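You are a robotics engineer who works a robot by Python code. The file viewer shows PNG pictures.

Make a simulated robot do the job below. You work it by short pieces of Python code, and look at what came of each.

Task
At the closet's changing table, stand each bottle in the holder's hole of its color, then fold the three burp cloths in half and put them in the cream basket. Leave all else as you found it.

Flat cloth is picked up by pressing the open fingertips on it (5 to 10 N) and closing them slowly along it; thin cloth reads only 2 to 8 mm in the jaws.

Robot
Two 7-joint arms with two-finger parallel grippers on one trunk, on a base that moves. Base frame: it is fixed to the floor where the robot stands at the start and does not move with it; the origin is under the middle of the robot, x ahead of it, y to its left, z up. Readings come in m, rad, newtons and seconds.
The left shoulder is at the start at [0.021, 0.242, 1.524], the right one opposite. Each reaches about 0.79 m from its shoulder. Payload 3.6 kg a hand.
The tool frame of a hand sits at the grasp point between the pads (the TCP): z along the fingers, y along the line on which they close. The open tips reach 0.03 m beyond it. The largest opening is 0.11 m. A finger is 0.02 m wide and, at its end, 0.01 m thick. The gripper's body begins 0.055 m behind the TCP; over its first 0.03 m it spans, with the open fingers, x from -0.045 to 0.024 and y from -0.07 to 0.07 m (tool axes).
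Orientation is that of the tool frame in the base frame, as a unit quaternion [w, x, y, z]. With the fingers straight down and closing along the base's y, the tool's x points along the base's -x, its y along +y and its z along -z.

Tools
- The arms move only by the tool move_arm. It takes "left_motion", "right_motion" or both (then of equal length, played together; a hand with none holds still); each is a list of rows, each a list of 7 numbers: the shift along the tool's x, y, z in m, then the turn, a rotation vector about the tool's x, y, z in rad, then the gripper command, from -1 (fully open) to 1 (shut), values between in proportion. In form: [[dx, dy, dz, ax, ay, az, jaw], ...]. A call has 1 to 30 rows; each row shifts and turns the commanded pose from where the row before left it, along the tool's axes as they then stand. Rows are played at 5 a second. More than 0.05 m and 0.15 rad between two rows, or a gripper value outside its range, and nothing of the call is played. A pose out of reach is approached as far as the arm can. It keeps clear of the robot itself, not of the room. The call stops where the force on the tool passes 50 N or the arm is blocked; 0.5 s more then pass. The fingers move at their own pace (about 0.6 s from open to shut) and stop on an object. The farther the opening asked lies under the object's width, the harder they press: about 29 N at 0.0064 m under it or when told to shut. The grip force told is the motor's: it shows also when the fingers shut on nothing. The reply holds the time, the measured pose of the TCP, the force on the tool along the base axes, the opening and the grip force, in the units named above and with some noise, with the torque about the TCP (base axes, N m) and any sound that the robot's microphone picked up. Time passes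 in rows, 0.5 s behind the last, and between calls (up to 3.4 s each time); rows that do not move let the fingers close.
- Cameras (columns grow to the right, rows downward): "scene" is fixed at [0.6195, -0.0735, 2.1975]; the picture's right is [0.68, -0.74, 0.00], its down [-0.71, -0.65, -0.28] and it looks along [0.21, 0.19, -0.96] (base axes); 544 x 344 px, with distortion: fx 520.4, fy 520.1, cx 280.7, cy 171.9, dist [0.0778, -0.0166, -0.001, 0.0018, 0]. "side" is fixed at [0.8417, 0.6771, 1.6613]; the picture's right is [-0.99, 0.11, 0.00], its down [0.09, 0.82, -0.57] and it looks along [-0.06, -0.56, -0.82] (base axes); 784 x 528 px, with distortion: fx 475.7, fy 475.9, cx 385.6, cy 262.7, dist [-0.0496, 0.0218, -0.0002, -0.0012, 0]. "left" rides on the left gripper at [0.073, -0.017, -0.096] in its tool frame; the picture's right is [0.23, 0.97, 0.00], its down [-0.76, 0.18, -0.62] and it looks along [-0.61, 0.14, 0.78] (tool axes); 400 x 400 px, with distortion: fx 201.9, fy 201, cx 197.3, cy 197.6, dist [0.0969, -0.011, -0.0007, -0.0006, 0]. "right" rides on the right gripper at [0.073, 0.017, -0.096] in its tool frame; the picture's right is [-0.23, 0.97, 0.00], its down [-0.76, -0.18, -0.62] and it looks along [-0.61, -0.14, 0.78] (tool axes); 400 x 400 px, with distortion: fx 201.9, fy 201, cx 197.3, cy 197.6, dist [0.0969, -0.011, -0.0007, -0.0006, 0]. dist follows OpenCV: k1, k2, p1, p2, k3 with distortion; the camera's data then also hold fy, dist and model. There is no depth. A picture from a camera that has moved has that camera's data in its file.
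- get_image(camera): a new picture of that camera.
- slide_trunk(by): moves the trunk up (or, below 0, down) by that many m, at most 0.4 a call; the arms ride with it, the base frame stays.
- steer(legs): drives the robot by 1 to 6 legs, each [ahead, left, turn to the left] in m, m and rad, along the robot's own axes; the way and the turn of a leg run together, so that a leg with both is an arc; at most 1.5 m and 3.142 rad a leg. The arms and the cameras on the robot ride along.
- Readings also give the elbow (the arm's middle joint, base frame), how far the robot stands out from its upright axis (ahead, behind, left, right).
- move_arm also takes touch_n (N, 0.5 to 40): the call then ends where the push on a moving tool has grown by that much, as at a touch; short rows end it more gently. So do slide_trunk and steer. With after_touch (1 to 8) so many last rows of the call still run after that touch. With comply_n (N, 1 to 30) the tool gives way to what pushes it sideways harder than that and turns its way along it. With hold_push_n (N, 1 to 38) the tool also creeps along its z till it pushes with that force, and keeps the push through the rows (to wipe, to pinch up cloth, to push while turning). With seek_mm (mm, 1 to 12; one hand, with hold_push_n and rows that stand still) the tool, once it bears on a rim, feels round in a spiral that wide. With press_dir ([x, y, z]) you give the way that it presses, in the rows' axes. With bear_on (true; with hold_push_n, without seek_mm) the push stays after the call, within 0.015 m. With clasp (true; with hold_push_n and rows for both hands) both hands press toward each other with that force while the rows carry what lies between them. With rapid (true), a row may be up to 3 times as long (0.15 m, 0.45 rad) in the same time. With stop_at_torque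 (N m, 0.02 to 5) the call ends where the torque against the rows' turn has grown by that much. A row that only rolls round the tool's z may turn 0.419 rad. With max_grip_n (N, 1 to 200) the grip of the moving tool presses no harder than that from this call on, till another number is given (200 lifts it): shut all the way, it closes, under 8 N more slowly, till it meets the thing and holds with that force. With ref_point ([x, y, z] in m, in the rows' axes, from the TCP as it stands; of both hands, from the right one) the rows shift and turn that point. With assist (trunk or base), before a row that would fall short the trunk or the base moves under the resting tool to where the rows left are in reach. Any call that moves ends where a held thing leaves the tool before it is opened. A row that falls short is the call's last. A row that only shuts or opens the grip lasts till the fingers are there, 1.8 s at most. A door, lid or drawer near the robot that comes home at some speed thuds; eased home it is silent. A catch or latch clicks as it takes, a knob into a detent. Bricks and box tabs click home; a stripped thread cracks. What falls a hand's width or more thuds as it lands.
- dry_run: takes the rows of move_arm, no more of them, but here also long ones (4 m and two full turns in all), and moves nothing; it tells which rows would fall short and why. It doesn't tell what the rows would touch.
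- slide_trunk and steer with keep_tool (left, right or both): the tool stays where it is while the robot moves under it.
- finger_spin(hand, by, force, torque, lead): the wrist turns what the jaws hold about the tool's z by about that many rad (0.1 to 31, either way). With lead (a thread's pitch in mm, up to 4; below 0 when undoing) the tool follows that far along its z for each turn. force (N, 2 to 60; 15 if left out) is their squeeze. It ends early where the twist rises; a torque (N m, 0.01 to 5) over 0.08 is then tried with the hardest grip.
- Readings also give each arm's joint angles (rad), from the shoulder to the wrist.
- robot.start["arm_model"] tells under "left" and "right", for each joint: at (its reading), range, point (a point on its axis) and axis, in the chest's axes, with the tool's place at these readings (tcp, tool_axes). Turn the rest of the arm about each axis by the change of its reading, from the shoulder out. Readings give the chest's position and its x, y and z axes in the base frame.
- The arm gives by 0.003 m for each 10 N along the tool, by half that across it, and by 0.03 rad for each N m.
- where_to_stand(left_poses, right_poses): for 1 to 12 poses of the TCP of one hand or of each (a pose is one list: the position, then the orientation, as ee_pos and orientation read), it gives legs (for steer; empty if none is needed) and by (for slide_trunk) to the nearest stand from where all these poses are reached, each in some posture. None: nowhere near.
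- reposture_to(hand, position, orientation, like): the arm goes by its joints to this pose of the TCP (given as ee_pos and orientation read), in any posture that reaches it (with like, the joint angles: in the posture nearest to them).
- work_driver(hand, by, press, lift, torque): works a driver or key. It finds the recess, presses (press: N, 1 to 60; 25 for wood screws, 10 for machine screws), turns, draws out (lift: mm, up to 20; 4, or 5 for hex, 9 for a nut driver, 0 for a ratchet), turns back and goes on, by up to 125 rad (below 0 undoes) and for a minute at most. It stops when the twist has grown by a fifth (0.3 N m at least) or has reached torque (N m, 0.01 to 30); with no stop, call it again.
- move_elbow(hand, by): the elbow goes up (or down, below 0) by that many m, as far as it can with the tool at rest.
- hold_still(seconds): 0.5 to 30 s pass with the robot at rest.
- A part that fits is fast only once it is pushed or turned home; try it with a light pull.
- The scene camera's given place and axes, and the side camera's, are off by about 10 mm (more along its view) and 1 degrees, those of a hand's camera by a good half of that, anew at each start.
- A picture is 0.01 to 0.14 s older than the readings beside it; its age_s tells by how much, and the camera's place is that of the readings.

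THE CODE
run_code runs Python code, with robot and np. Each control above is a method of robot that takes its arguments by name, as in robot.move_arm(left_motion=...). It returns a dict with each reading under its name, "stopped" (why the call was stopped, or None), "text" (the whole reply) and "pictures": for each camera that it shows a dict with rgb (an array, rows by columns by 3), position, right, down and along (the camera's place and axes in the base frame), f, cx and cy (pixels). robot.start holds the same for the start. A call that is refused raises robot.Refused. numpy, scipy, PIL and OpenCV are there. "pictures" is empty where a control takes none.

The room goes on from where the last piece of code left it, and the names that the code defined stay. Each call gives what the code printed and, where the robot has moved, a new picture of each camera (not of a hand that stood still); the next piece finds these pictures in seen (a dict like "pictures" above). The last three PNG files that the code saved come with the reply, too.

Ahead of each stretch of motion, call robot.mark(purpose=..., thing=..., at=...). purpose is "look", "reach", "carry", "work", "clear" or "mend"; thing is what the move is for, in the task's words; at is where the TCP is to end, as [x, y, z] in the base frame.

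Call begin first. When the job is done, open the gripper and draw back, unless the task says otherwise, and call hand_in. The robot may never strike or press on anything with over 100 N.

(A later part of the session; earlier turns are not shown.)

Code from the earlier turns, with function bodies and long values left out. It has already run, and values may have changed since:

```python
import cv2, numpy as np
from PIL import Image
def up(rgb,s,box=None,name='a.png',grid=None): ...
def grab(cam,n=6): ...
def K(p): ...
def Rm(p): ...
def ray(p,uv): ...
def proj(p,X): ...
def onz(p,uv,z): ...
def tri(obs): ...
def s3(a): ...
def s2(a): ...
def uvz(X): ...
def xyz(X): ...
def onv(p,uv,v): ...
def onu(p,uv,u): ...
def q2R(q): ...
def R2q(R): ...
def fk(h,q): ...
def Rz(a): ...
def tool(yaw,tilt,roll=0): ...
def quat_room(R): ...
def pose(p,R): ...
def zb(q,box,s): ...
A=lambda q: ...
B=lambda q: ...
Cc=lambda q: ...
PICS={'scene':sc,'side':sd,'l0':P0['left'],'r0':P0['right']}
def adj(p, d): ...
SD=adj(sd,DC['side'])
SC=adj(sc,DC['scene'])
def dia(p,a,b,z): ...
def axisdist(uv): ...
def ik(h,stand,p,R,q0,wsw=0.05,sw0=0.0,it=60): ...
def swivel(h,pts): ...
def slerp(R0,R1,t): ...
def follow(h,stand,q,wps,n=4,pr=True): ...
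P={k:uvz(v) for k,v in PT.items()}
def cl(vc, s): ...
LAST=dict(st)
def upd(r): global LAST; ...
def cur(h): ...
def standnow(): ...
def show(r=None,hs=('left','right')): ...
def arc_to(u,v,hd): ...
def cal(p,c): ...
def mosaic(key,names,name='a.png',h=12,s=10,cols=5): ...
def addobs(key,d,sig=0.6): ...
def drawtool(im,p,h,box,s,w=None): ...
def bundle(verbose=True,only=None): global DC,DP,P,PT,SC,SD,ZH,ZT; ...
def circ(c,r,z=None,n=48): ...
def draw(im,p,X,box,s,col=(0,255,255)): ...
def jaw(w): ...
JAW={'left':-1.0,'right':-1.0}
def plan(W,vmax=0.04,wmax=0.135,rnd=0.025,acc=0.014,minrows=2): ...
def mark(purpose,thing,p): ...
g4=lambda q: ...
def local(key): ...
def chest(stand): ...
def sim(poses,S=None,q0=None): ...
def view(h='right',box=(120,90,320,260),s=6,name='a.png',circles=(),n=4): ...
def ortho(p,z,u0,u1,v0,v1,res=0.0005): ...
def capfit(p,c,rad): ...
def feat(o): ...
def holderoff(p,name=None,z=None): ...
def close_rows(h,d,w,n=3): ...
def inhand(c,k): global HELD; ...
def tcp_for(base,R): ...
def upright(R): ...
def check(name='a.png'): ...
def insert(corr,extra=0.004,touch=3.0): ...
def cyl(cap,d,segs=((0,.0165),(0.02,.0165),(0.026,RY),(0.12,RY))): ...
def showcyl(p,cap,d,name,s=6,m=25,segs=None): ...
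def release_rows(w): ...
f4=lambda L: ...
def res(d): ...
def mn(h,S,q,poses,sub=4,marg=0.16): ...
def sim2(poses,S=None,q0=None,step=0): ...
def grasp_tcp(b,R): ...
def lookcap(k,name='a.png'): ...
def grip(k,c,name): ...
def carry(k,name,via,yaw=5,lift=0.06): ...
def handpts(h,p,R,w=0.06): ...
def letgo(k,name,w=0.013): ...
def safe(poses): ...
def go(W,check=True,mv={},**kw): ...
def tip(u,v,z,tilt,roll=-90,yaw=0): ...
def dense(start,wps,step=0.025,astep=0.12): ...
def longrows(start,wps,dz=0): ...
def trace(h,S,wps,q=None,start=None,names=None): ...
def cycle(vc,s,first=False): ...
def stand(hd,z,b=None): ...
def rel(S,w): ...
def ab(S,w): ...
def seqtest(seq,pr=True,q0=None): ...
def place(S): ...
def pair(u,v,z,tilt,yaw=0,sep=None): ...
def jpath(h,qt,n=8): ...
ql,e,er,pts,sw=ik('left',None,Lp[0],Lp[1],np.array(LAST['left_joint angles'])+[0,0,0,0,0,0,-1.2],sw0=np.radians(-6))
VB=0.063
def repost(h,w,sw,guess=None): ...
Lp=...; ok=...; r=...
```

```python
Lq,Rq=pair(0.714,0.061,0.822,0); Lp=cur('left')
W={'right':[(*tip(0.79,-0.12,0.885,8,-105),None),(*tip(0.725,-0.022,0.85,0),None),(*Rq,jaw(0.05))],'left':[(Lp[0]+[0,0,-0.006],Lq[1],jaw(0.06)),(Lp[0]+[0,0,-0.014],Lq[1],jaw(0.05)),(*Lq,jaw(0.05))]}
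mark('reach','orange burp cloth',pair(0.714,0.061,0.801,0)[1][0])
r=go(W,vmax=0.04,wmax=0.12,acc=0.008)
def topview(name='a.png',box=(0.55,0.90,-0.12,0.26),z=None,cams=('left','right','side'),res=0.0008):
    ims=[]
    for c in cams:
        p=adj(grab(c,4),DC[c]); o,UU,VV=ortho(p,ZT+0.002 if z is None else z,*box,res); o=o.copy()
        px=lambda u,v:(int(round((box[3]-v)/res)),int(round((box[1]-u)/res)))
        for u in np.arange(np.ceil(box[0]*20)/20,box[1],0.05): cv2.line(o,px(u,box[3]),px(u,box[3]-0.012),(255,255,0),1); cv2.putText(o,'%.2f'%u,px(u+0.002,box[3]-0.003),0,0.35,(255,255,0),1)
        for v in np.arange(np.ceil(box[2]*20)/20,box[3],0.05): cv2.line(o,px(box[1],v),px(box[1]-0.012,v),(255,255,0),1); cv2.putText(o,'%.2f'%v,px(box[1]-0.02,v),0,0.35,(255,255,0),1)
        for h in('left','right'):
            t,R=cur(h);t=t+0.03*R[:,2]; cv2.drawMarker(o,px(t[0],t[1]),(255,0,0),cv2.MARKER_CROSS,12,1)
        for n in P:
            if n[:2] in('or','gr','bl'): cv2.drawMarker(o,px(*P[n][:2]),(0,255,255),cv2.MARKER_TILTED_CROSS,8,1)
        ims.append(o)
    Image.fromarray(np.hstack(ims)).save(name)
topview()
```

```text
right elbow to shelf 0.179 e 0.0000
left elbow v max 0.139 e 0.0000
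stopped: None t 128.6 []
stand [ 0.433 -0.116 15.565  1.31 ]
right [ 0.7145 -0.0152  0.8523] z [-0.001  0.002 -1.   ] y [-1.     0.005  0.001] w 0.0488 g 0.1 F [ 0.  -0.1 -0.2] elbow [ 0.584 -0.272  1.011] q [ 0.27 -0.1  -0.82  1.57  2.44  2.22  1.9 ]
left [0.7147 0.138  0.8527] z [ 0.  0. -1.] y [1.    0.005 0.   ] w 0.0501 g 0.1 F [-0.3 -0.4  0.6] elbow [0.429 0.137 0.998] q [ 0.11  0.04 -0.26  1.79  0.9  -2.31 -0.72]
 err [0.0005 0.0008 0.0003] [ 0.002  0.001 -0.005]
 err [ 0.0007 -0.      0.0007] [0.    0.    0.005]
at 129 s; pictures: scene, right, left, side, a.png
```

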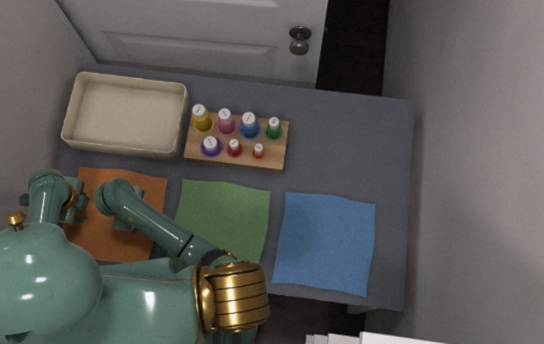

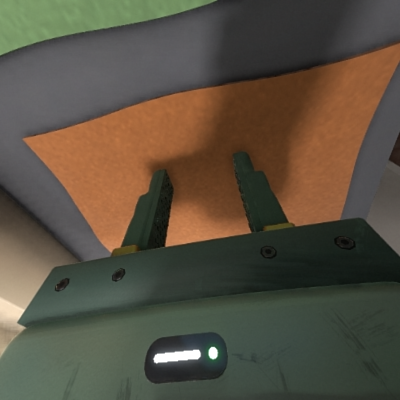

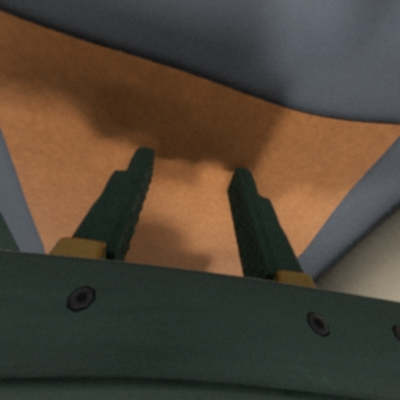

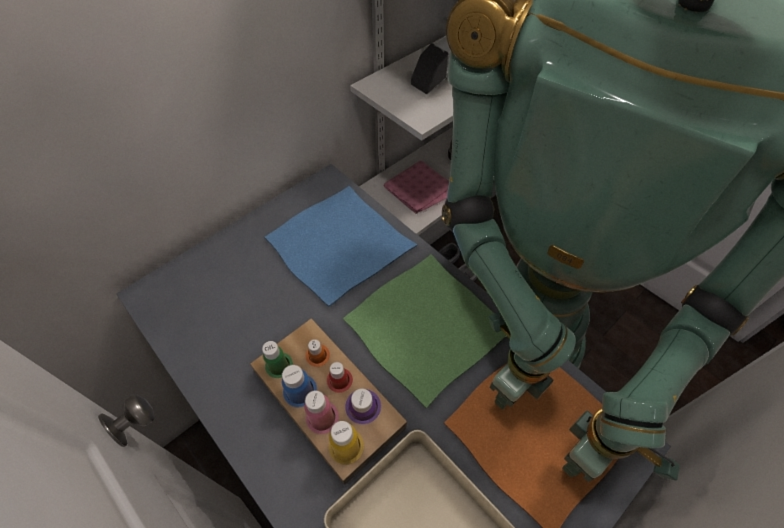

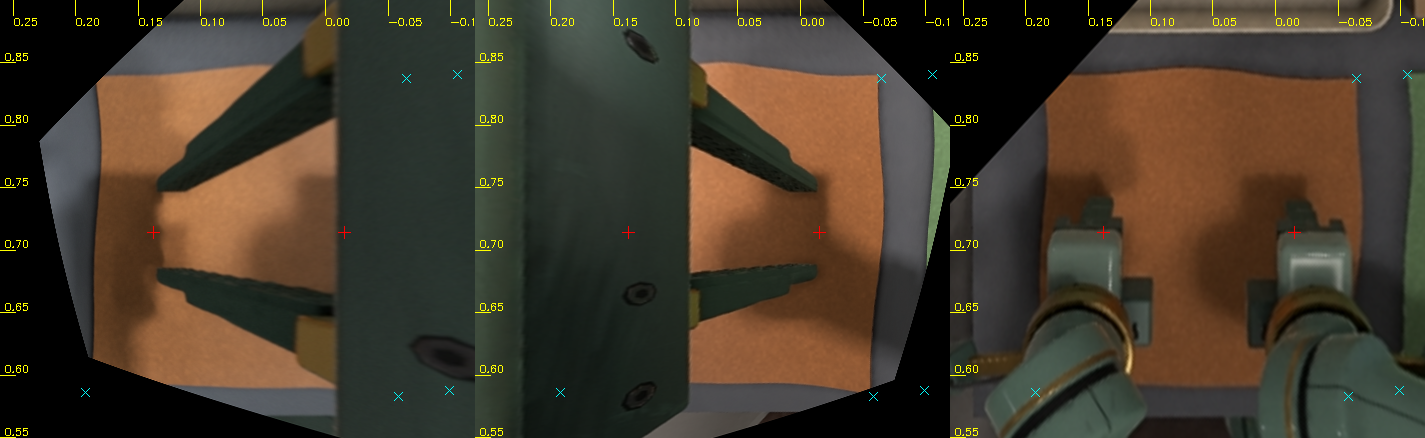

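```python
def pinch(name,du=(0.0,0.0),zt=0.8055,hands=('left','right'),w0=0.05):
    rows={}
    for h,d in zip(hands,du):
        p,R=cur(h); dz=zt-(p+0.03*R[:,2])[2]; v=R.T@np.array([d,0,dz])
        rows[h+'_motion']=[[float(x) for x in v*f]+[0,0,0,jaw(w0)] for f in(0.45,0.35,0.2)]
    mark('work',name,cur(hands[-1])[0]*[1,1,0]+[0,0,0.831])
    r=upd(robot.move_arm(**rows,max_grip_n=200)); show(r,hands)
    rr=[[0,0,0,0,0,0,jaw(w0)]]*4+[[0,0,0,0,0,0,jaw(w)] for w in np.linspace(w0,0,11)[1:]]+[[0,0,0,0,0,0,1.0]]
    r=upd(robot.move_arm(**{h+'_motion':rr for h in hands},hold_push_n=7)); show(r,hands)
    for h in hands: JAW[h]=1.0
    print([l for l in r['text'].split('\n') if not l.startswith(('left_','right_','chest','robot','trunk','stands','time'))])
    return r
r=pinch('orange burp cloth',(0.0008,0.001))
ps=grab('side',4);up(ps['rgb'],5,box=(430,320,680,528),name='a.png')
```

```text
stopped: None t 129.7 []
stand [ 0.433 -0.116 15.565  1.31 ]
left [0.7159 0.1382 0.8354] z [ 0.  0. -1.] y [1.    0.002 0.   ] w 0.0501 g 0.1 F [-0.3 -0.   0.4] elbow [0.427 0.147 0.999] q [ 0.11  0.07 -0.29  1.74  0.86 -2.2  -0.75]
right [ 0.7161 -0.0153  0.836 ] z [-0.001  0.002 -1.   ] y [-1.     0.005  0.001] w 0.0488 g 0.1 F [-0.1 -0.1  0. ] elbow [ 0.588 -0.275  1.012] q [ 0.28 -0.08 -0.84  1.51  2.52  2.13  1.96]
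stopped: stopped in row 6 (right hand): the held thing left the tool; the commanded pose is now the measured one t 131.8 []
stand [ 0.433 -0.116 15.565  1.31 ]
left [0.7158 0.1383 0.8331] z [-0.001  0.002 -1.   ] y [ 1.     0.005 -0.001] w 0.0395 g 1.3 F [-0.2  0.1  3.5] elbow [0.427 0.148 0.999] q [ 0.11  0.07 -0.3   1.73  0.85 -2.19 -0.75]
right [ 0.7158 -0.0151  0.8335] z [-0.002  0.004 -1.   ] y [-1.     0.005  0.002] w 0.0391 g 1.2 F [ 0.4 -0.4  2.6] elbow [ 0.586 -0.274  1.012] q [ 0.28 -0.09 -0.83  1.5   2.52  2.12  1.96]
["left joints allow a turn about the tool's z of: [2.618, -0.524]", "right joints allow a turn about the tool's z of: [0.0, -5.236]", 'stops so far: 1', 'stopped in row 6 (right hand): the held thing left the tool; the commanded pose is now the measured one']
at 132 s; pictures: scene, right, left, side, a.png
```

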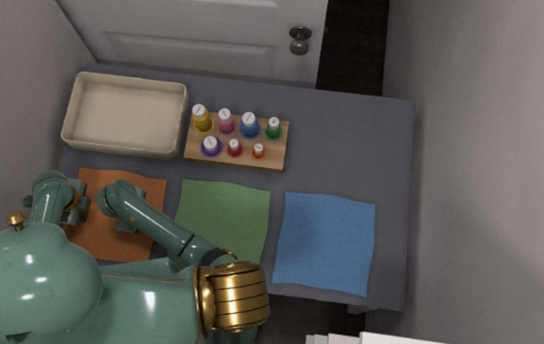

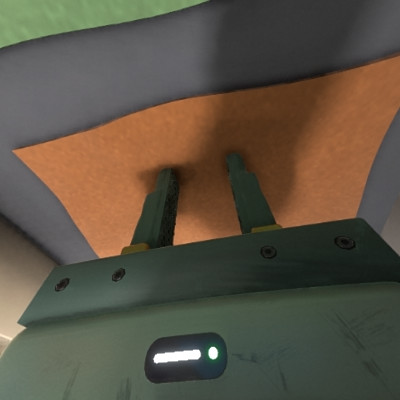

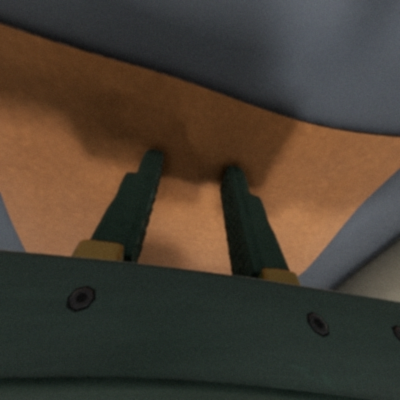

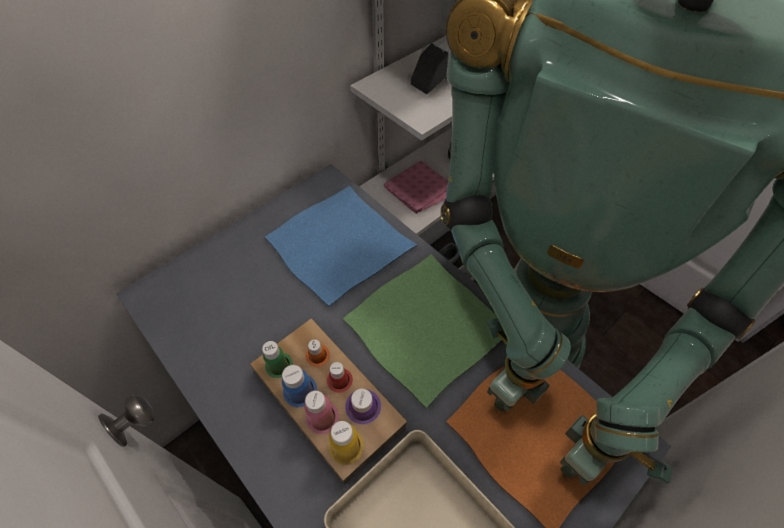

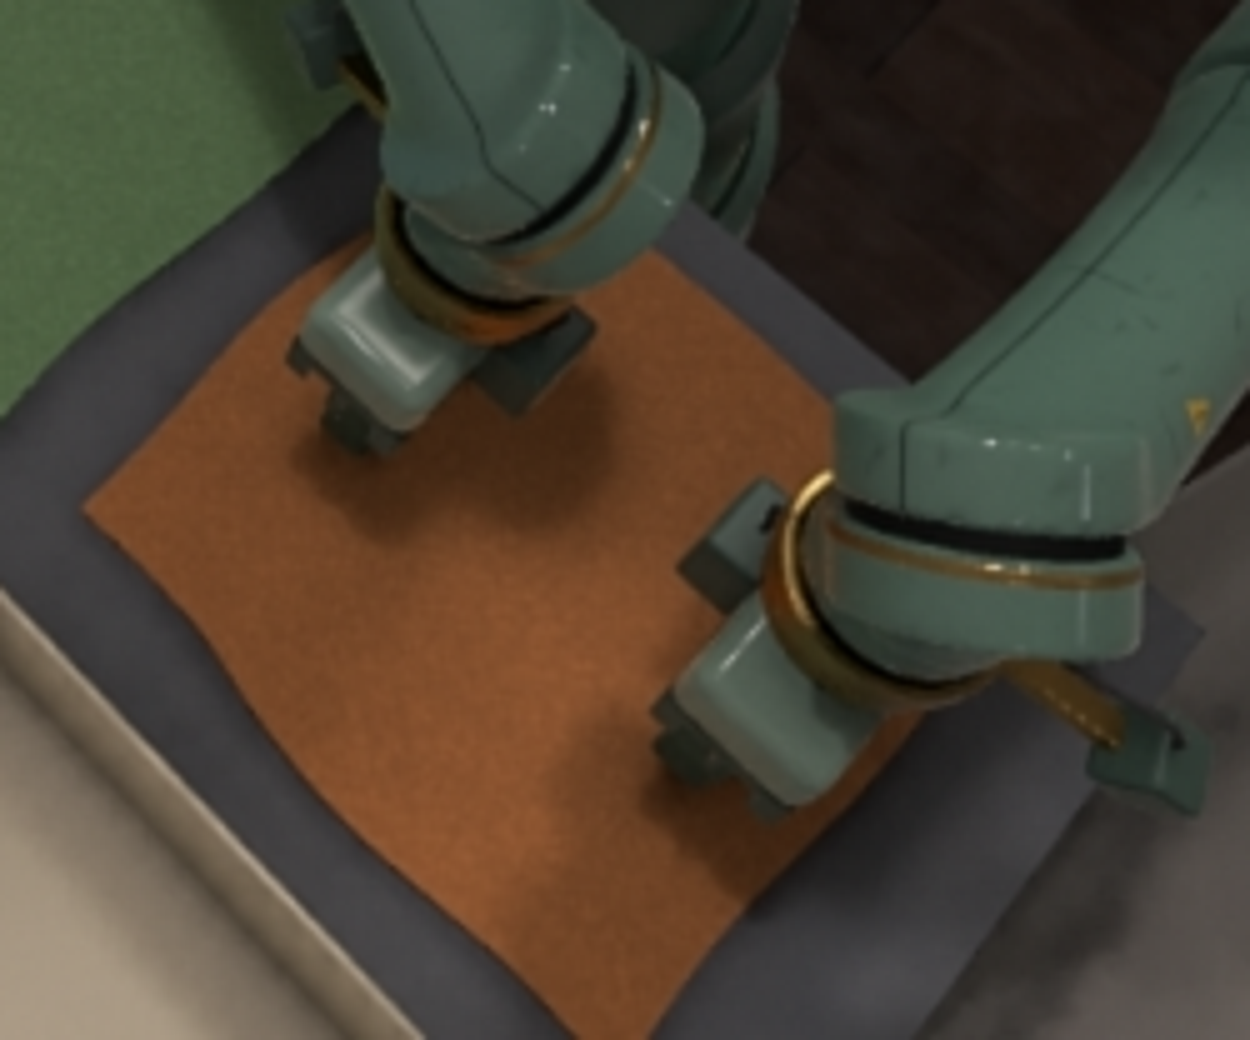

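```python
def finish_pinch(hands=('left','right'),pre=2):
    for attempt in range(4):
        w0=max(LAST[h+'_width'] for h in hands); n=max(2,int(round(w0/0.005)))
        rr=[[0,0,0,0,0,0,jaw(w0)]]*pre+[[0,0,0,0,0,0,jaw(w)] for w in np.linspace(w0,0,n+1)[1:]]+[[0,0,0,0,0,0,1.0]]
        r=upd(robot.move_arm(**{h+'_motion':rr for h in hands},hold_push_n=7)); show(r,hands)
        if not(r['stopped'] and 'held thing left' in r['stopped']): break
    for h in hands: JAW[h]=1.0
    return r
r=finish_pinch()
def hv2(name='b.png',box=(60,60,340,290),s=3):
    a=[np.array(Image.fromarray(grab(h,3)['rgb']).crop(box).resize(((box[2]-box[0])*s,(box[3]-box[1])*s),Image.BICUBIC)) for h in('left','right')]
    Image.fromarray(np.hstack(a)).save(name)
hv2(); topview()
```

```text
stopped: None t 134.7 []
stand [ 0.433 -0.116 15.565  1.31 ]
left [0.7163 0.1379 0.8324] z [ 0.006  0.005 -1.   ] y [1.    0.005 0.006] w 0.0043 g 28.8 F [ 1.2 -0.9  7.2] elbow [0.427 0.148 0.999] q [ 0.11  0.08 -0.3   1.73  0.85 -2.18 -0.76]
right [ 0.7157 -0.0143  0.8328] z [-0.     0.004 -1.   ] y [-1.     0.009  0.   ] w 0.0046 g 28.9 F [0.  1.2 5.2] elbow [ 0.585 -0.272  1.012] q [ 0.27 -0.1  -0.83  1.5   2.51  2.11  1.96]
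at 135 s; pictures: scene, right, left, side, b.png, a.png
```

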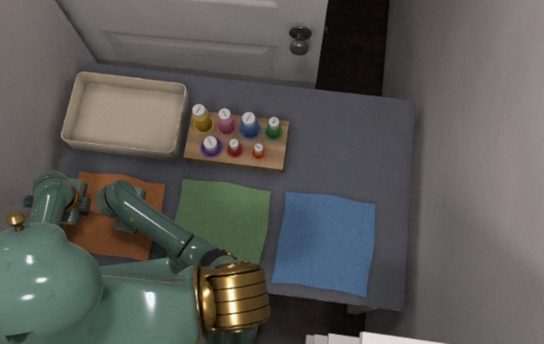

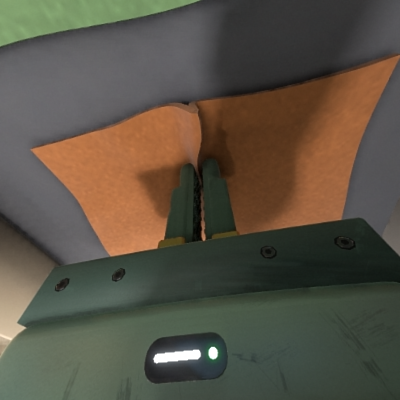

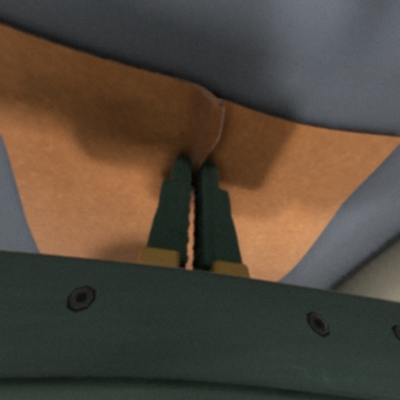

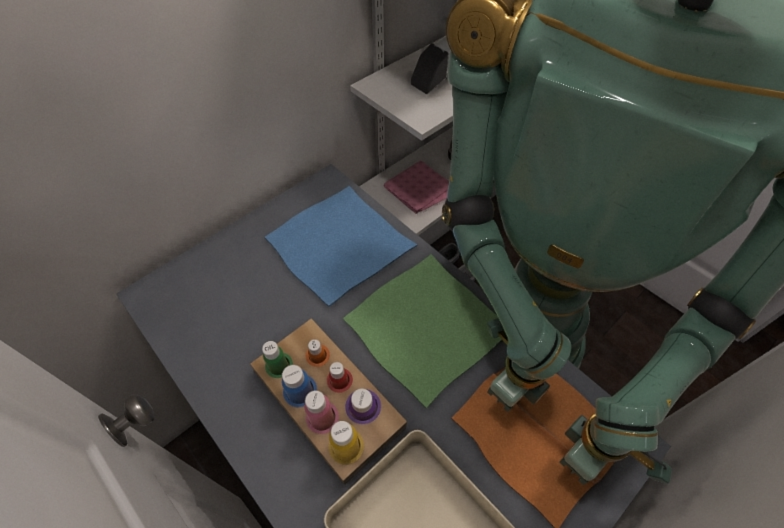

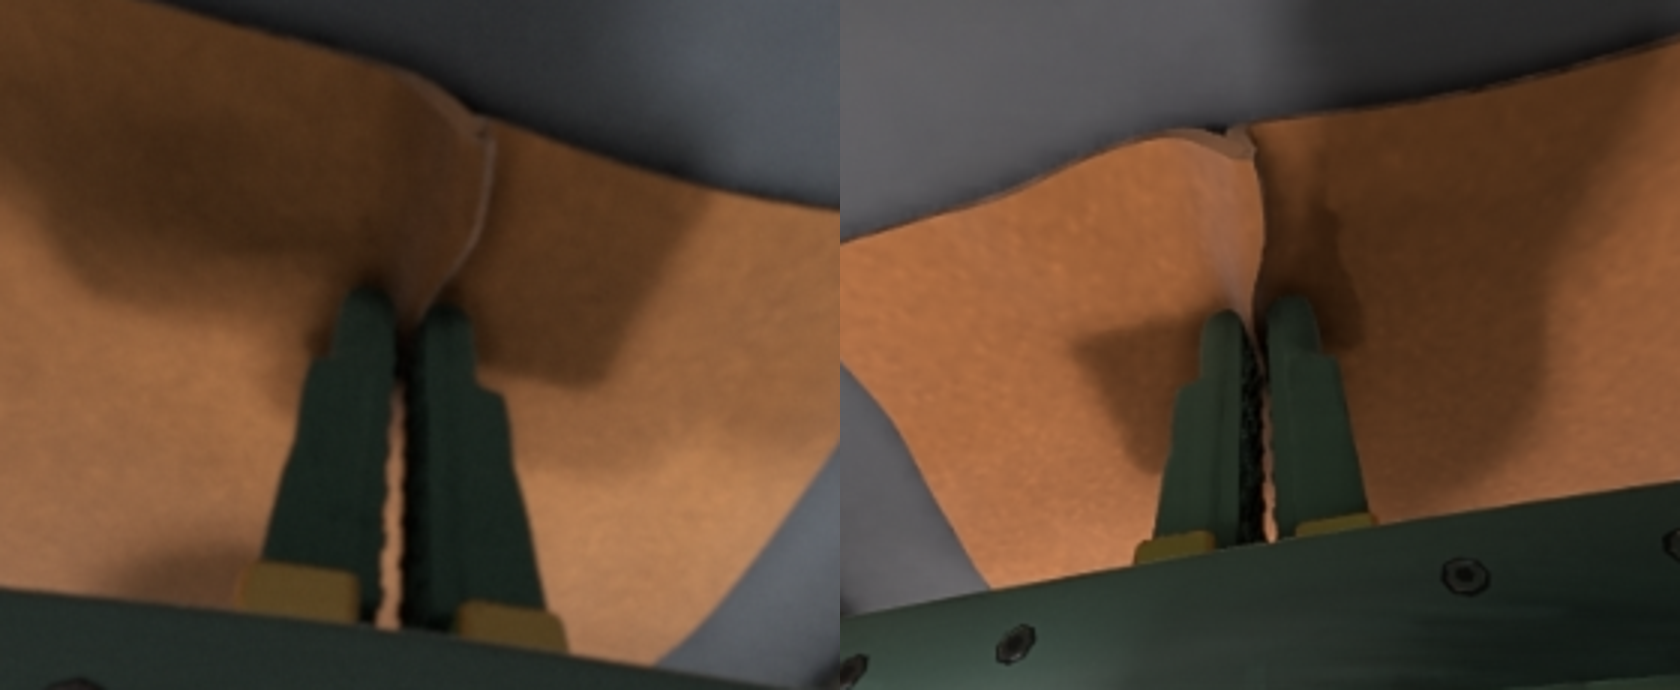

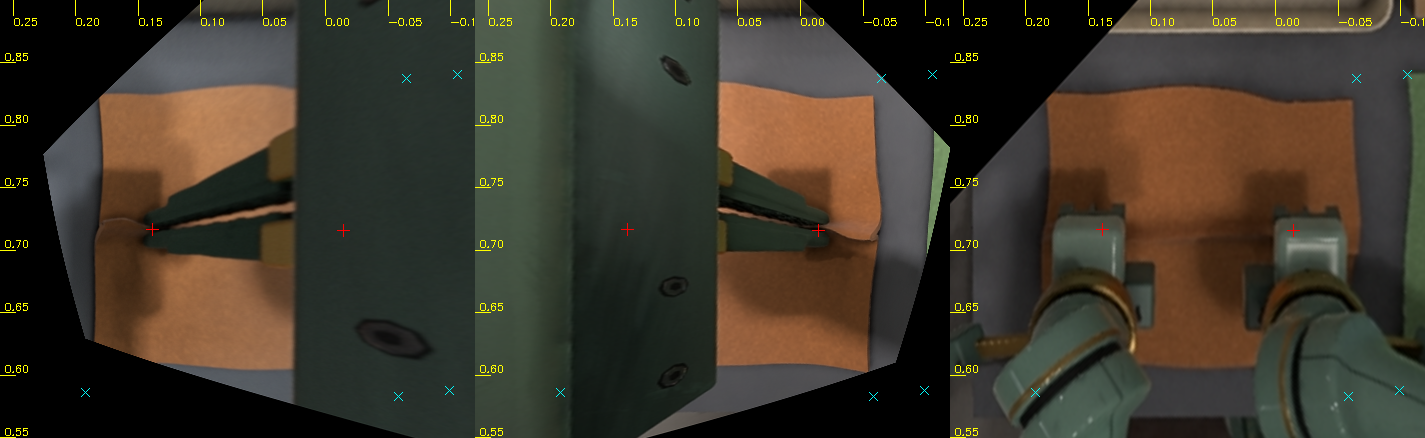

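```python
def W2(L,j=None):
    return {'left':[(*p[0],j) for p in L],'right':[(*p[1],j) for p in L]}
L1=[pair(0.722,0.061,0.86,3),pair(0.76,VB,0.925,14),pair(0.85,VB,0.985,35),pair(0.93,VB,0.995,45)]
L2_=[pair(1.05,VB,0.99,56),pair(1.06,VB,0.915,53),pair(0.962,VB,0.82,28)]
rows,poses=plan(W2(L1+L2_),vmax=0.03,acc=0.006); sim2(poses,step=2)
print(robot.dry_run(left_motion=rows['left'][:30],right_motion=rows['right'][:30])['text'])
```

```text
left 25 rows e 0.0001 sw 0.0 22.0 elbow min [0.427 0.122 0.999] max [0.595 0.184 1.079] q end [ 0.63  0.02 -0.48  0.99  0.54 -1.2  -1.1 ]
[[ 0.    7.15  0.43  0.15  1.    0.11  0.07 -0.3   1.74  0.85 -2.2  -0.75]
 [ 0.    3.94  0.43  0.14  1.    0.11  0.03 -0.25  1.84  0.9  -2.33 -0.71]
 [ 0.    0.27  0.44  0.12  1.    0.13 -0.02 -0.21  1.97  0.95 -2.46 -0.67]
 [ 0.    2.26  0.46  0.13  1.    0.19 -0.01 -0.23  2.05  0.94 -2.38 -0.7 ]
 [ 0.    8.6   0.47  0.16  1.01  0.27  0.07 -0.29  2.04  0.82 -2.09 -0.78]
 [ 0.   13.07  0.5   0.18  1.02  0.36  0.11 -0.34  1.93  0.68 -1.78 -0.87]
 [ 0.   16.19  0.53  0.18  1.03  0.47  0.11 -0.39  1.72  0.56 -1.48 -0.96]
 [ 0.   18.59  0.56  0.18  1.05  0.6   0.08 -0.44  1.46  0.46 -1.19 -1.04]
 [ 0.   20.6   0.59  0.18  1.07  0.69  0.05 -0.48  1.19  0.37 -0.92 -1.1 ]
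 [ 0.   22.03  0.59  0.17  1.08  0.72  0.02 -0.52  0.97  0.35 -0.78 -1.14]
 [ 0.   20.83  0.58  0.17  1.07  0.67  0.03 -0.5   1.01  0.45 -1.   -1.12]
 [ 0.   19.77  0.58  0.17  1.06  0.64  0.03 -0.49  1.    0.51 -1.14 -1.11]
 [ 0.   19.32  0.57  0.17  1.06  0.63  0.02 -0.48  0.99  0.54 -1.2  -1.1 ]]
right 25 rows e 0.0001 sw 10.0 37.0 elbow min [ 0.586 -0.285  1.012] max [ 0.719 -0.242  1.086] q end [ 0.67 -0.1  -0.8   0.95  2.67  1.44  2.22]
[[ 0.   10.16  0.59 -0.27  1.01  0.28 -0.09 -0.83  1.52  2.51  2.14  1.96]
 [ 0.   14.46  0.6  -0.28  1.01  0.33 -0.06 -0.89  1.61  2.47  2.27  1.93]
 [ 0.   23.11  0.64 -0.28  1.03  0.44 -0.01 -0.98  1.74  2.39  2.46  1.91]
 [ 0.   32.29  0.68 -0.28  1.05  0.59  0.03 -1.06  1.81  2.29  2.57  1.9 ]
 [ 0.   37.04  0.7  -0.28  1.06  0.67  0.05 -1.09  1.82  2.2   2.51  1.9 ]
 [ 0.   36.39  0.7  -0.28  1.06  0.69  0.05 -1.03  1.74  2.2   2.29  1.96]
 [ 0.   35.03  0.71 -0.28  1.07  0.7   0.04 -0.96  1.6   2.26  2.    2.06]
 [ 0.   34.43  0.71 -0.27  1.08  0.74  0.02 -0.9   1.4   2.33  1.72  2.18]
 [ 0.   33.78  0.72 -0.26  1.09  0.77 -0.02 -0.86  1.18  2.37  1.46  2.31]
 [ 0.   31.97  0.71 -0.25  1.09  0.76 -0.07 -0.84  0.98  2.42  1.29  2.42]
 [ 0.   29.23  0.7  -0.25  1.08  0.71 -0.08 -0.82  0.99  2.54  1.37  2.31]
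 [ 0.   27.26  0.69 -0.24  1.07  0.68 -0.1  -0.81  0.97  2.63  1.42  2.25]
 [ 0.   26.36  0.69 -0.24  1.07  0.67 -0.1  -0.8   0.95  2.67  1.44  2.22]]
every row is in reach
at 135 s; pictures: scene, side
```

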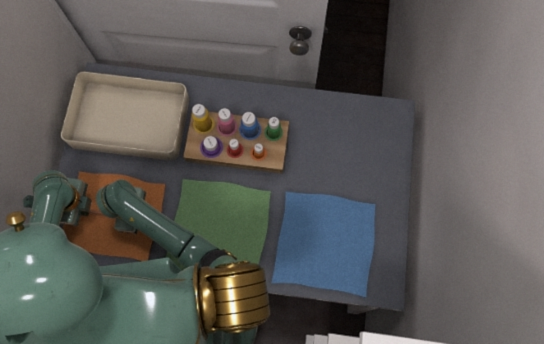

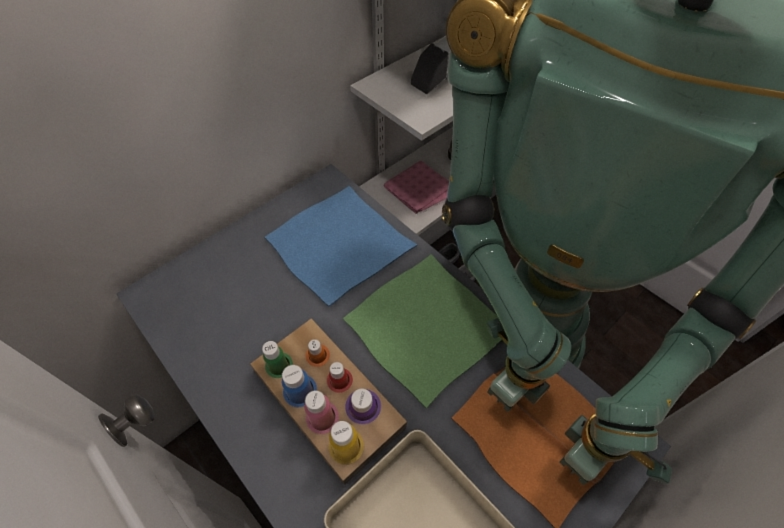

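```python
L1=[pair(0.724,0.061,0.855,5),pair(0.755,0.062,0.915,15),pair(0.805,VB,0.962,28)]
mark('work','orange burp cloth',L1[-1][1][0])
r=go(W2(L1),vmax=0.025,acc=0.006)
hv2(box=(0,0,400,300),s=2); ps=grab('side',4);up(ps['rgb'],4,box=(380,280,700,528),name='a.png')
```

```text
left elbow v max 0.155 e 0.0000
right elbow to shelf 0.246 e 0.0000
stopped: None t 137.4 []
stand [ 0.433 -0.116 15.565  1.31 ]
left [0.7913 0.1408 0.9861] z [ 0.465 -0.004 -0.885] y [0.885 0.    0.465] w 0.0043 g 28.8 F [-0.6 -2.2  1. ] elbow [0.456 0.157 1.005] q [ 0.21  0.08 -0.28  2.1   0.85 -2.15 -0.76]
right [ 0.791  -0.0135  0.9859] z [ 0.466 -0.    -0.885] y [-0.885 -0.004 -0.466] w 0.0043 g 29.3 F [ 0.1  1.7 -0.4] elbow [ 0.688 -0.285  1.054] q [ 0.64  0.05 -1.11  1.84  2.17  2.57  1.89]
 err [ 0.0004  0.0008 -0.0024] [-0.003  0.005 -0.002]
 err [ 0.0001  0.0005 -0.0026] [-0.002  0.004  0.003]
at 139 s; pictures: scene, right, left, side, b.png, a.png
```

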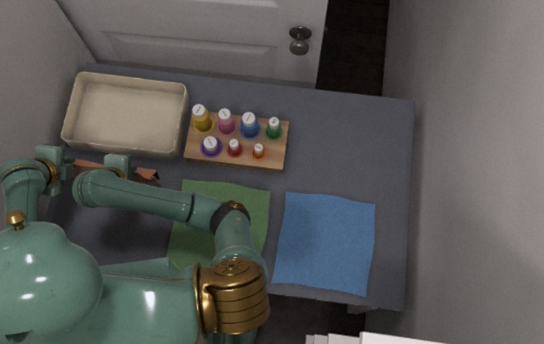

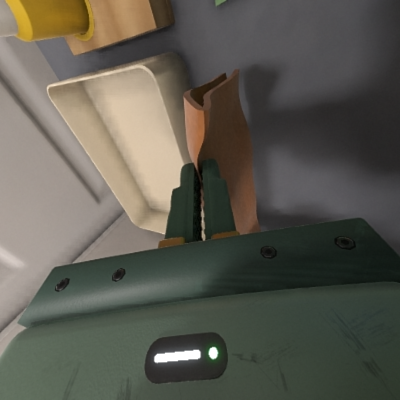

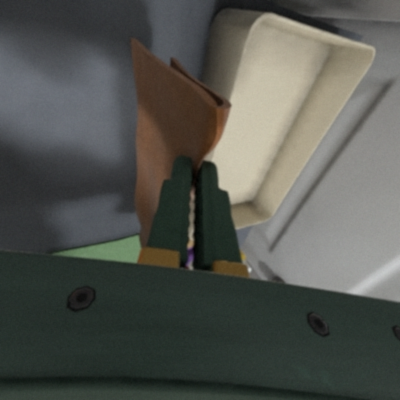

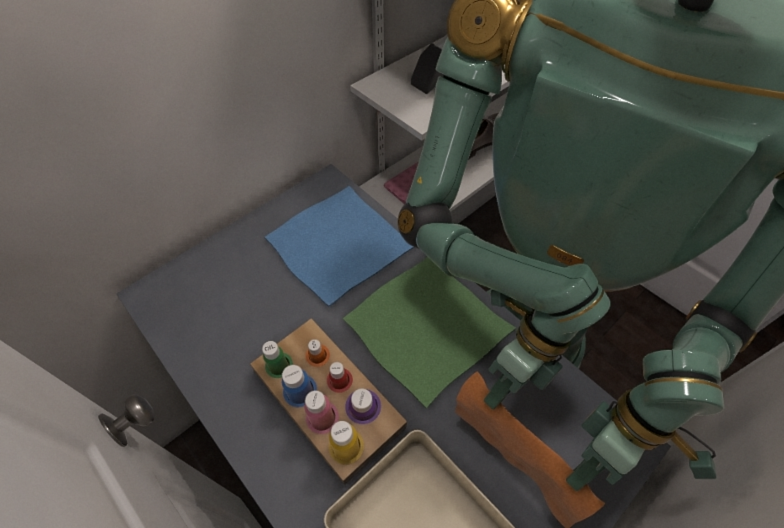

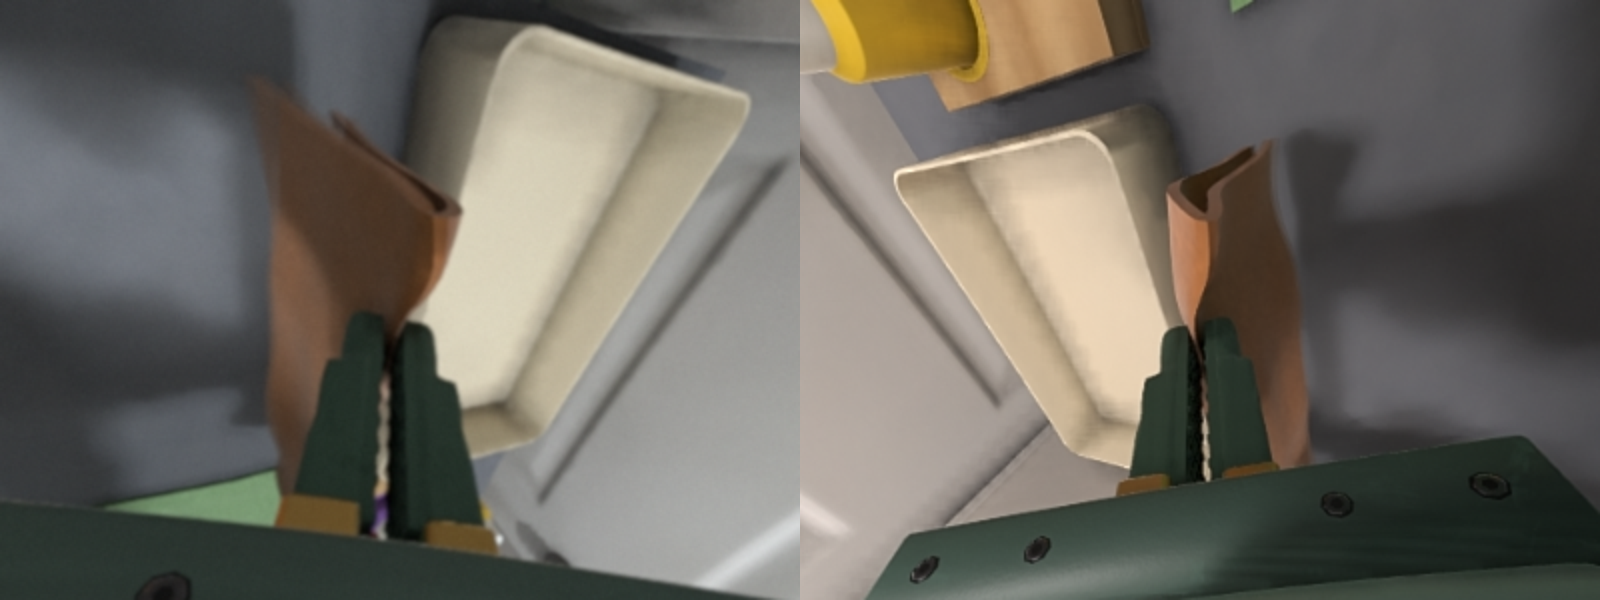

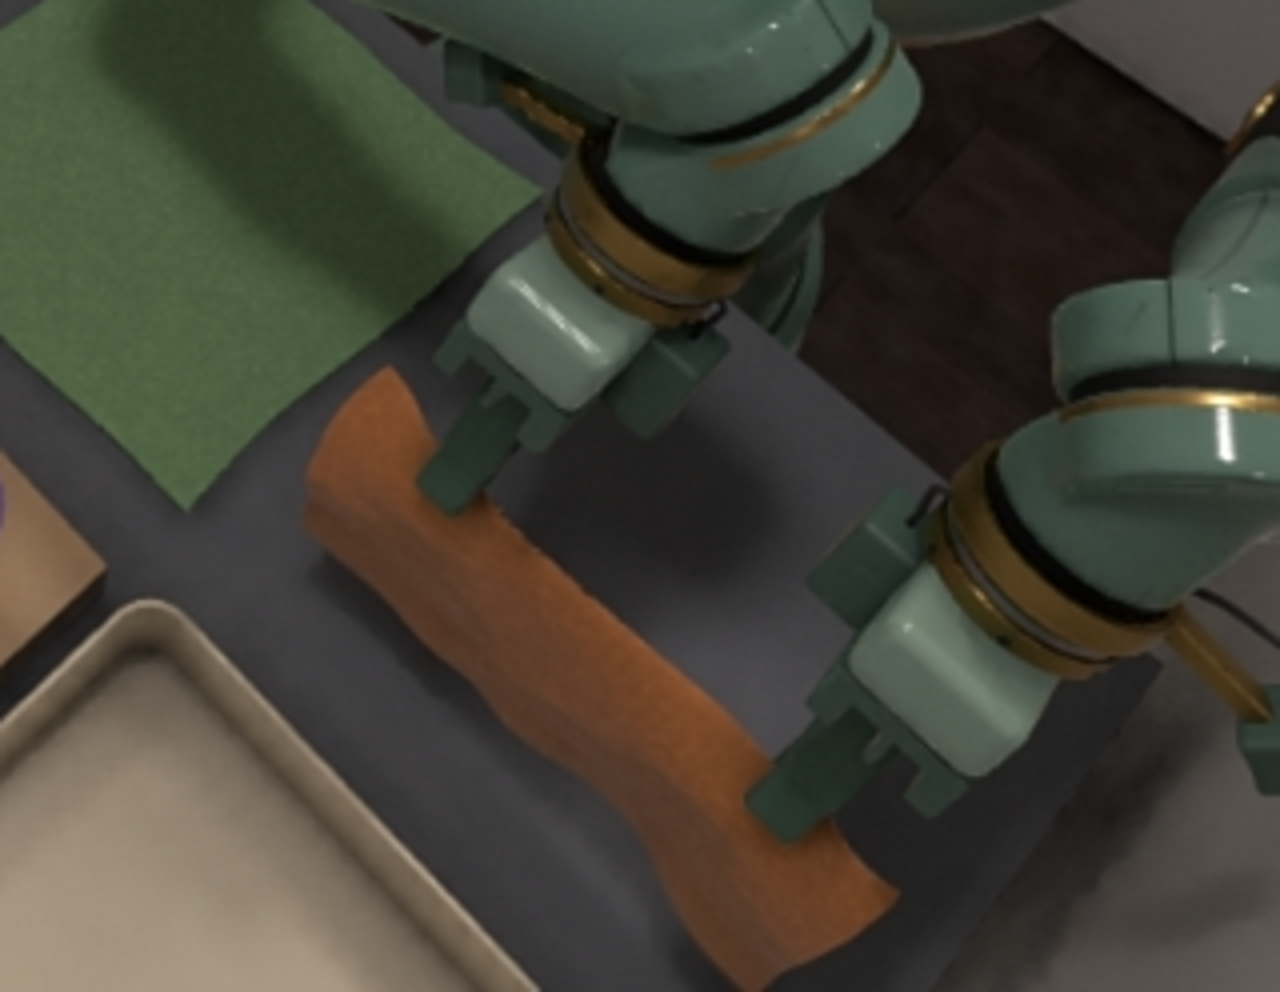

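```python
SEP=0.0763
L1=[pair(0.86,VB+0.002,0.992,38),pair(1.015,VB+0.003,0.992,50),pair(1.028,VB+0.003,0.925,48)]
mark('carry','orange burp cloth',pair(0.958,VB,0.82,28)[1][0])
r=go(W2(L1),vmax=0.025,acc=0.006)
hv2(box=(0,0,400,300),s=2); ps=grab('side',4);up(ps['rgb'],4,box=(300,300,620,528),name='a.png')
```

```text
left elbow v max 0.184 e 0.0000
right elbow to shelf 0.298 e 0.0000
stopped: None t 142.6 []
stand [ 0.434 -0.116 15.565  1.31 ]
left [1.0058 0.1434 0.9451] z [ 0.744 -0.    -0.668] y [0.668 0.004 0.744] w 0.0042 g 29.1 F [-0.3 -2.8  1.6] elbow [0.577 0.179 1.065] q [ 0.65  0.06 -0.48  1.18  0.43 -1.01 -1.09]
right [ 1.0068 -0.0101  0.9455] z [ 0.744 -0.001 -0.668] y [-0.668 -0.001 -0.744] w 0.0043 g 29.0 F [-0.1  1.6 -0.2] elbow [ 0.706 -0.252  1.077] q [ 0.72 -0.05 -0.83  1.14  2.42  1.47  2.28]
 err [0.0001 0.0011 0.    ] [-0.003 -0.002  0.002]
 err [0.0011 0.0002 0.0004] [-0.002 -0.002 -0.   ]
at 144 s; pictures: scene, right, left, side, b.png, a.png
```

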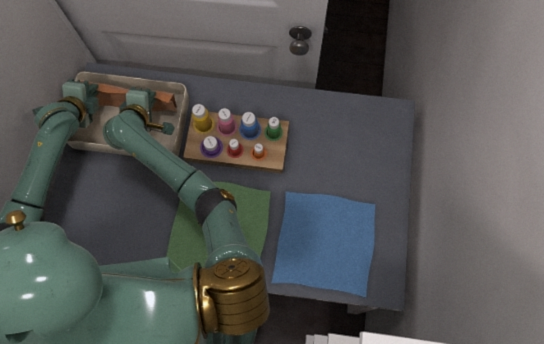

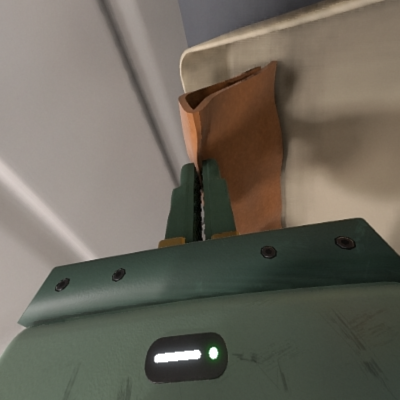

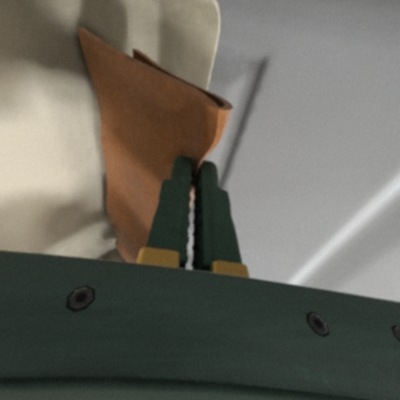

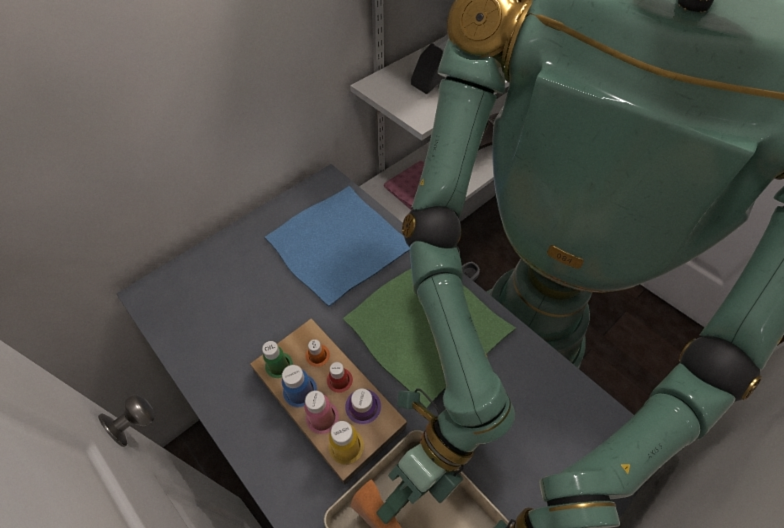

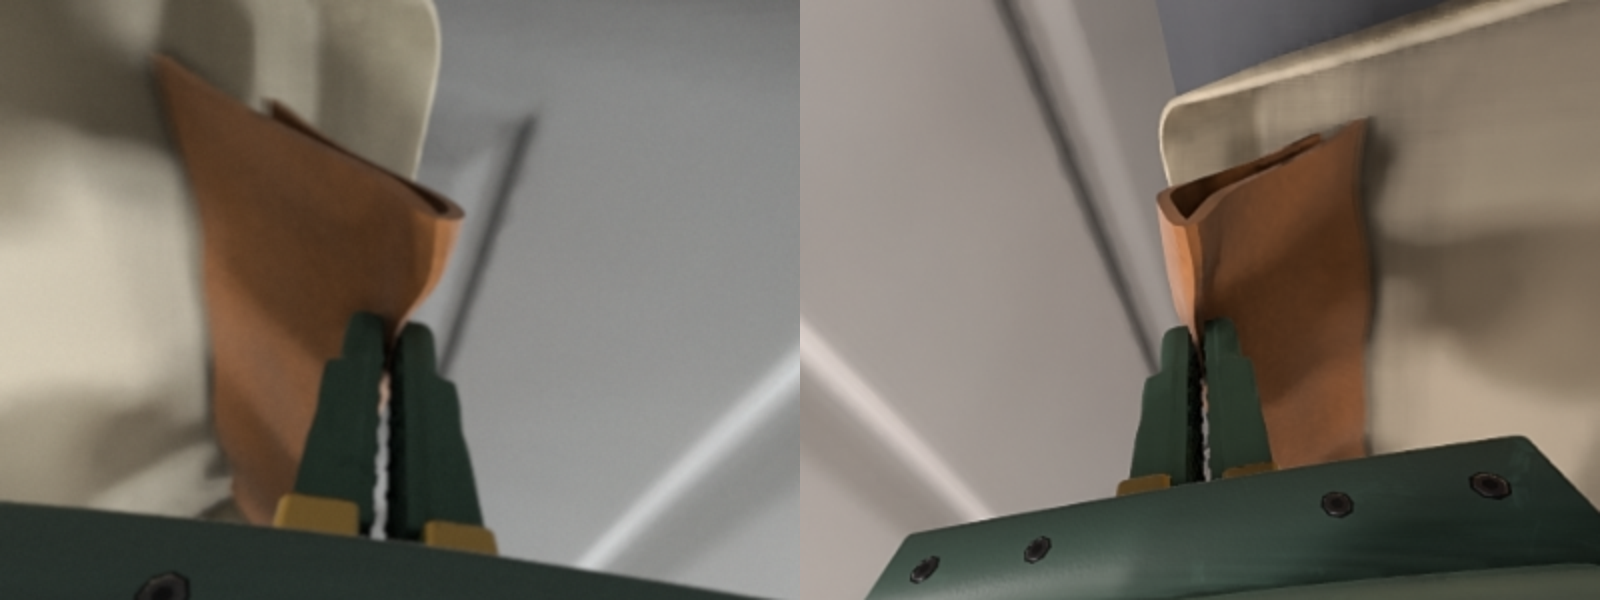

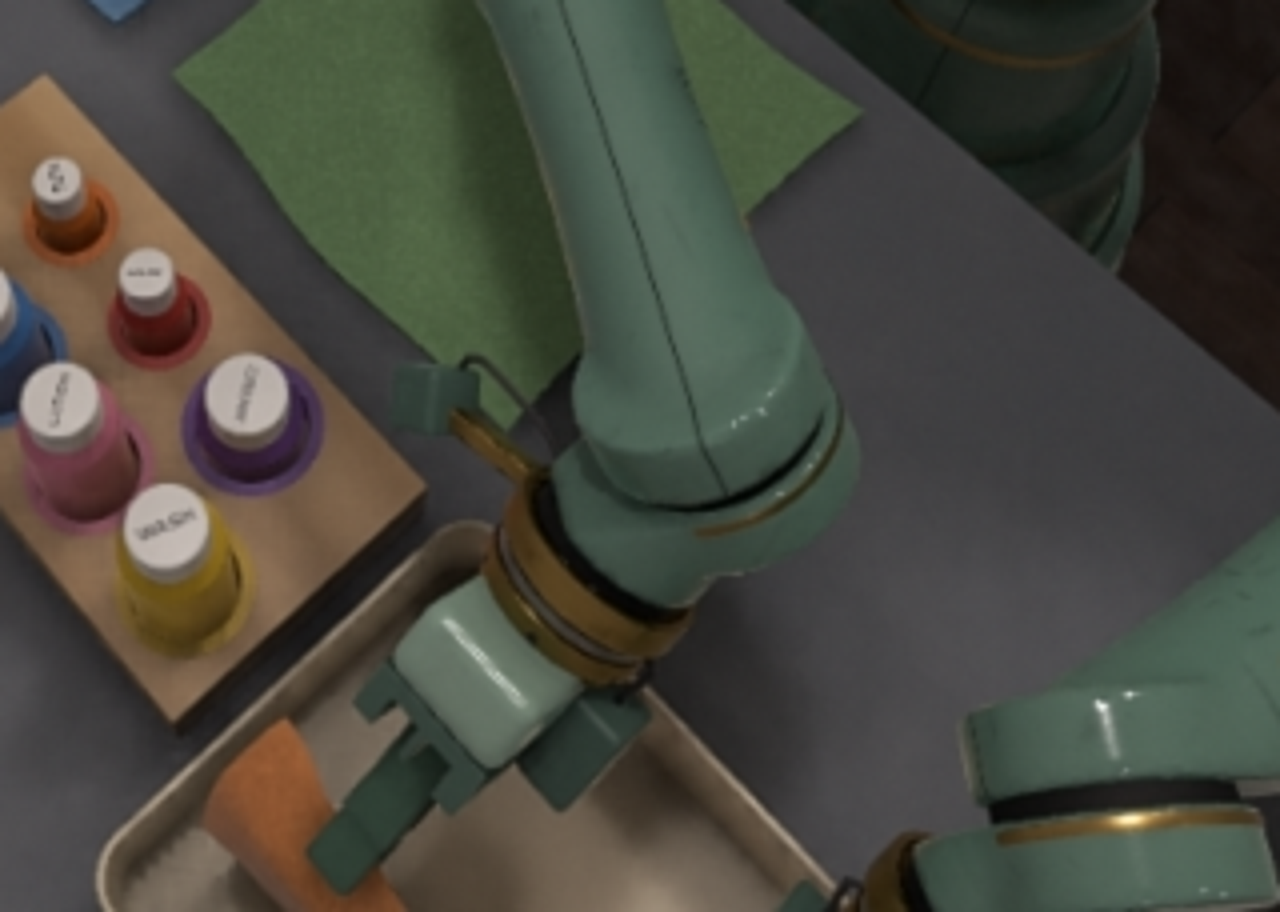

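```python
pl=cal(grab('left',2),'left');pr=cal(grab('right',2),'right')
print(onv(pr,[(283.5,59),(259,67),(180,97)],-0.057),onv(pl,[(78,27),(132,50),(231,105)],0.19))
for tl,zz,uu in[(28,0.82,0.958),(35,0.822,0.97),(40,0.825,0.985)]:
    w=pair(uu,VB,zz,tl)[1]; R=w[1]
    # lowest part of hand above the near rim
    pts=np.array([w[0]+R@np.array([0,y,z]) for y in np.linspace(-.07,.07,57) for z in(-0.055,)]+[w[0]+R@np.array([0,y,z]) for y in(-.07,.07) for z in np.linspace(-.11,-.055,23)]+[w[0]+R@np.array([0,y,z]) for y in(-.035,.035) for z in np.linspace(-.055,0.005,25)])
    m=np.abs(pts[:,0]-0.895)<0.006; print(tl,pts[m][:,2].min() if m.any() else None,pts[:,2].min())
```

```text
[[ 1.0197 -0.057   0.8349]
 [ 1.0309 -0.057   0.8483]
 [ 1.0545 -0.057   0.9085]] [[1.0199 0.19   0.813 ]
 [1.0282 0.19   0.8584]
 [1.0133 0.19   0.9453]]
28 0.854337981891882 0.8256421851239669
35 0.8613133479386652 0.8224036258349381
40 0.8563674281565697 0.8216535447389455
at 145 s; pictures: none, as the robot has not moved
```

```python
L1=[pair(1.068,VB+0.003,0.922,52),pair(1.066,VB+0.003,0.912,52),pair(1.03,VB+0.003,0.888,44),pair(0.966,VB+0.003,0.828,26)]
r=go(W2(L1),vmax=0.016,acc=0.005,rnd=0.008,wmax=0.08)
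hv2(box=(0,0,400,300),s=2); ps=grab('side',4);up(ps['rgb'],4,box=(300,300,620,528),name='a.png'); pc=grab('scene',4);up(pc['rgb'],7,box=(40,55,210,180),name='c.png')
```

```text
left elbow v max 0.178 e 0.0000
right elbow to shelf 0.336 e 0.0000
stopped: None t 148.1 []
stand [ 0.434 -0.116 15.565  1.31 ]
left [0.9526 0.1423 0.8547] z [ 0.439  0.001 -0.898] y [ 0.898 -0.004  0.439] w 0.0042 g 29.0 F [-0.1 -1.   1.2] elbow [0.584 0.167 1.067] q [ 0.67  0.02 -0.48  0.98  0.57 -1.26 -1.09]
right [ 0.9529 -0.0102  0.8548] z [ 0.437  0.003 -0.9  ] y [-0.9   -0.    -0.437] w 0.0042 g 29.5 F [0.  0.6 0.1] elbow [ 0.686 -0.23   1.071] q [ 0.67 -0.15 -0.68  0.94  2.62  1.47  2.12]
 err [-0.0003 -0.     -0.0003] [ 0.003 -0.001 -0.003]
 err [ 0.0001  0.0001 -0.0002] [0.003 0.002 0.002]
at 148 s; pictures: scene, right, left, side, b.png, a.png, c.png
```

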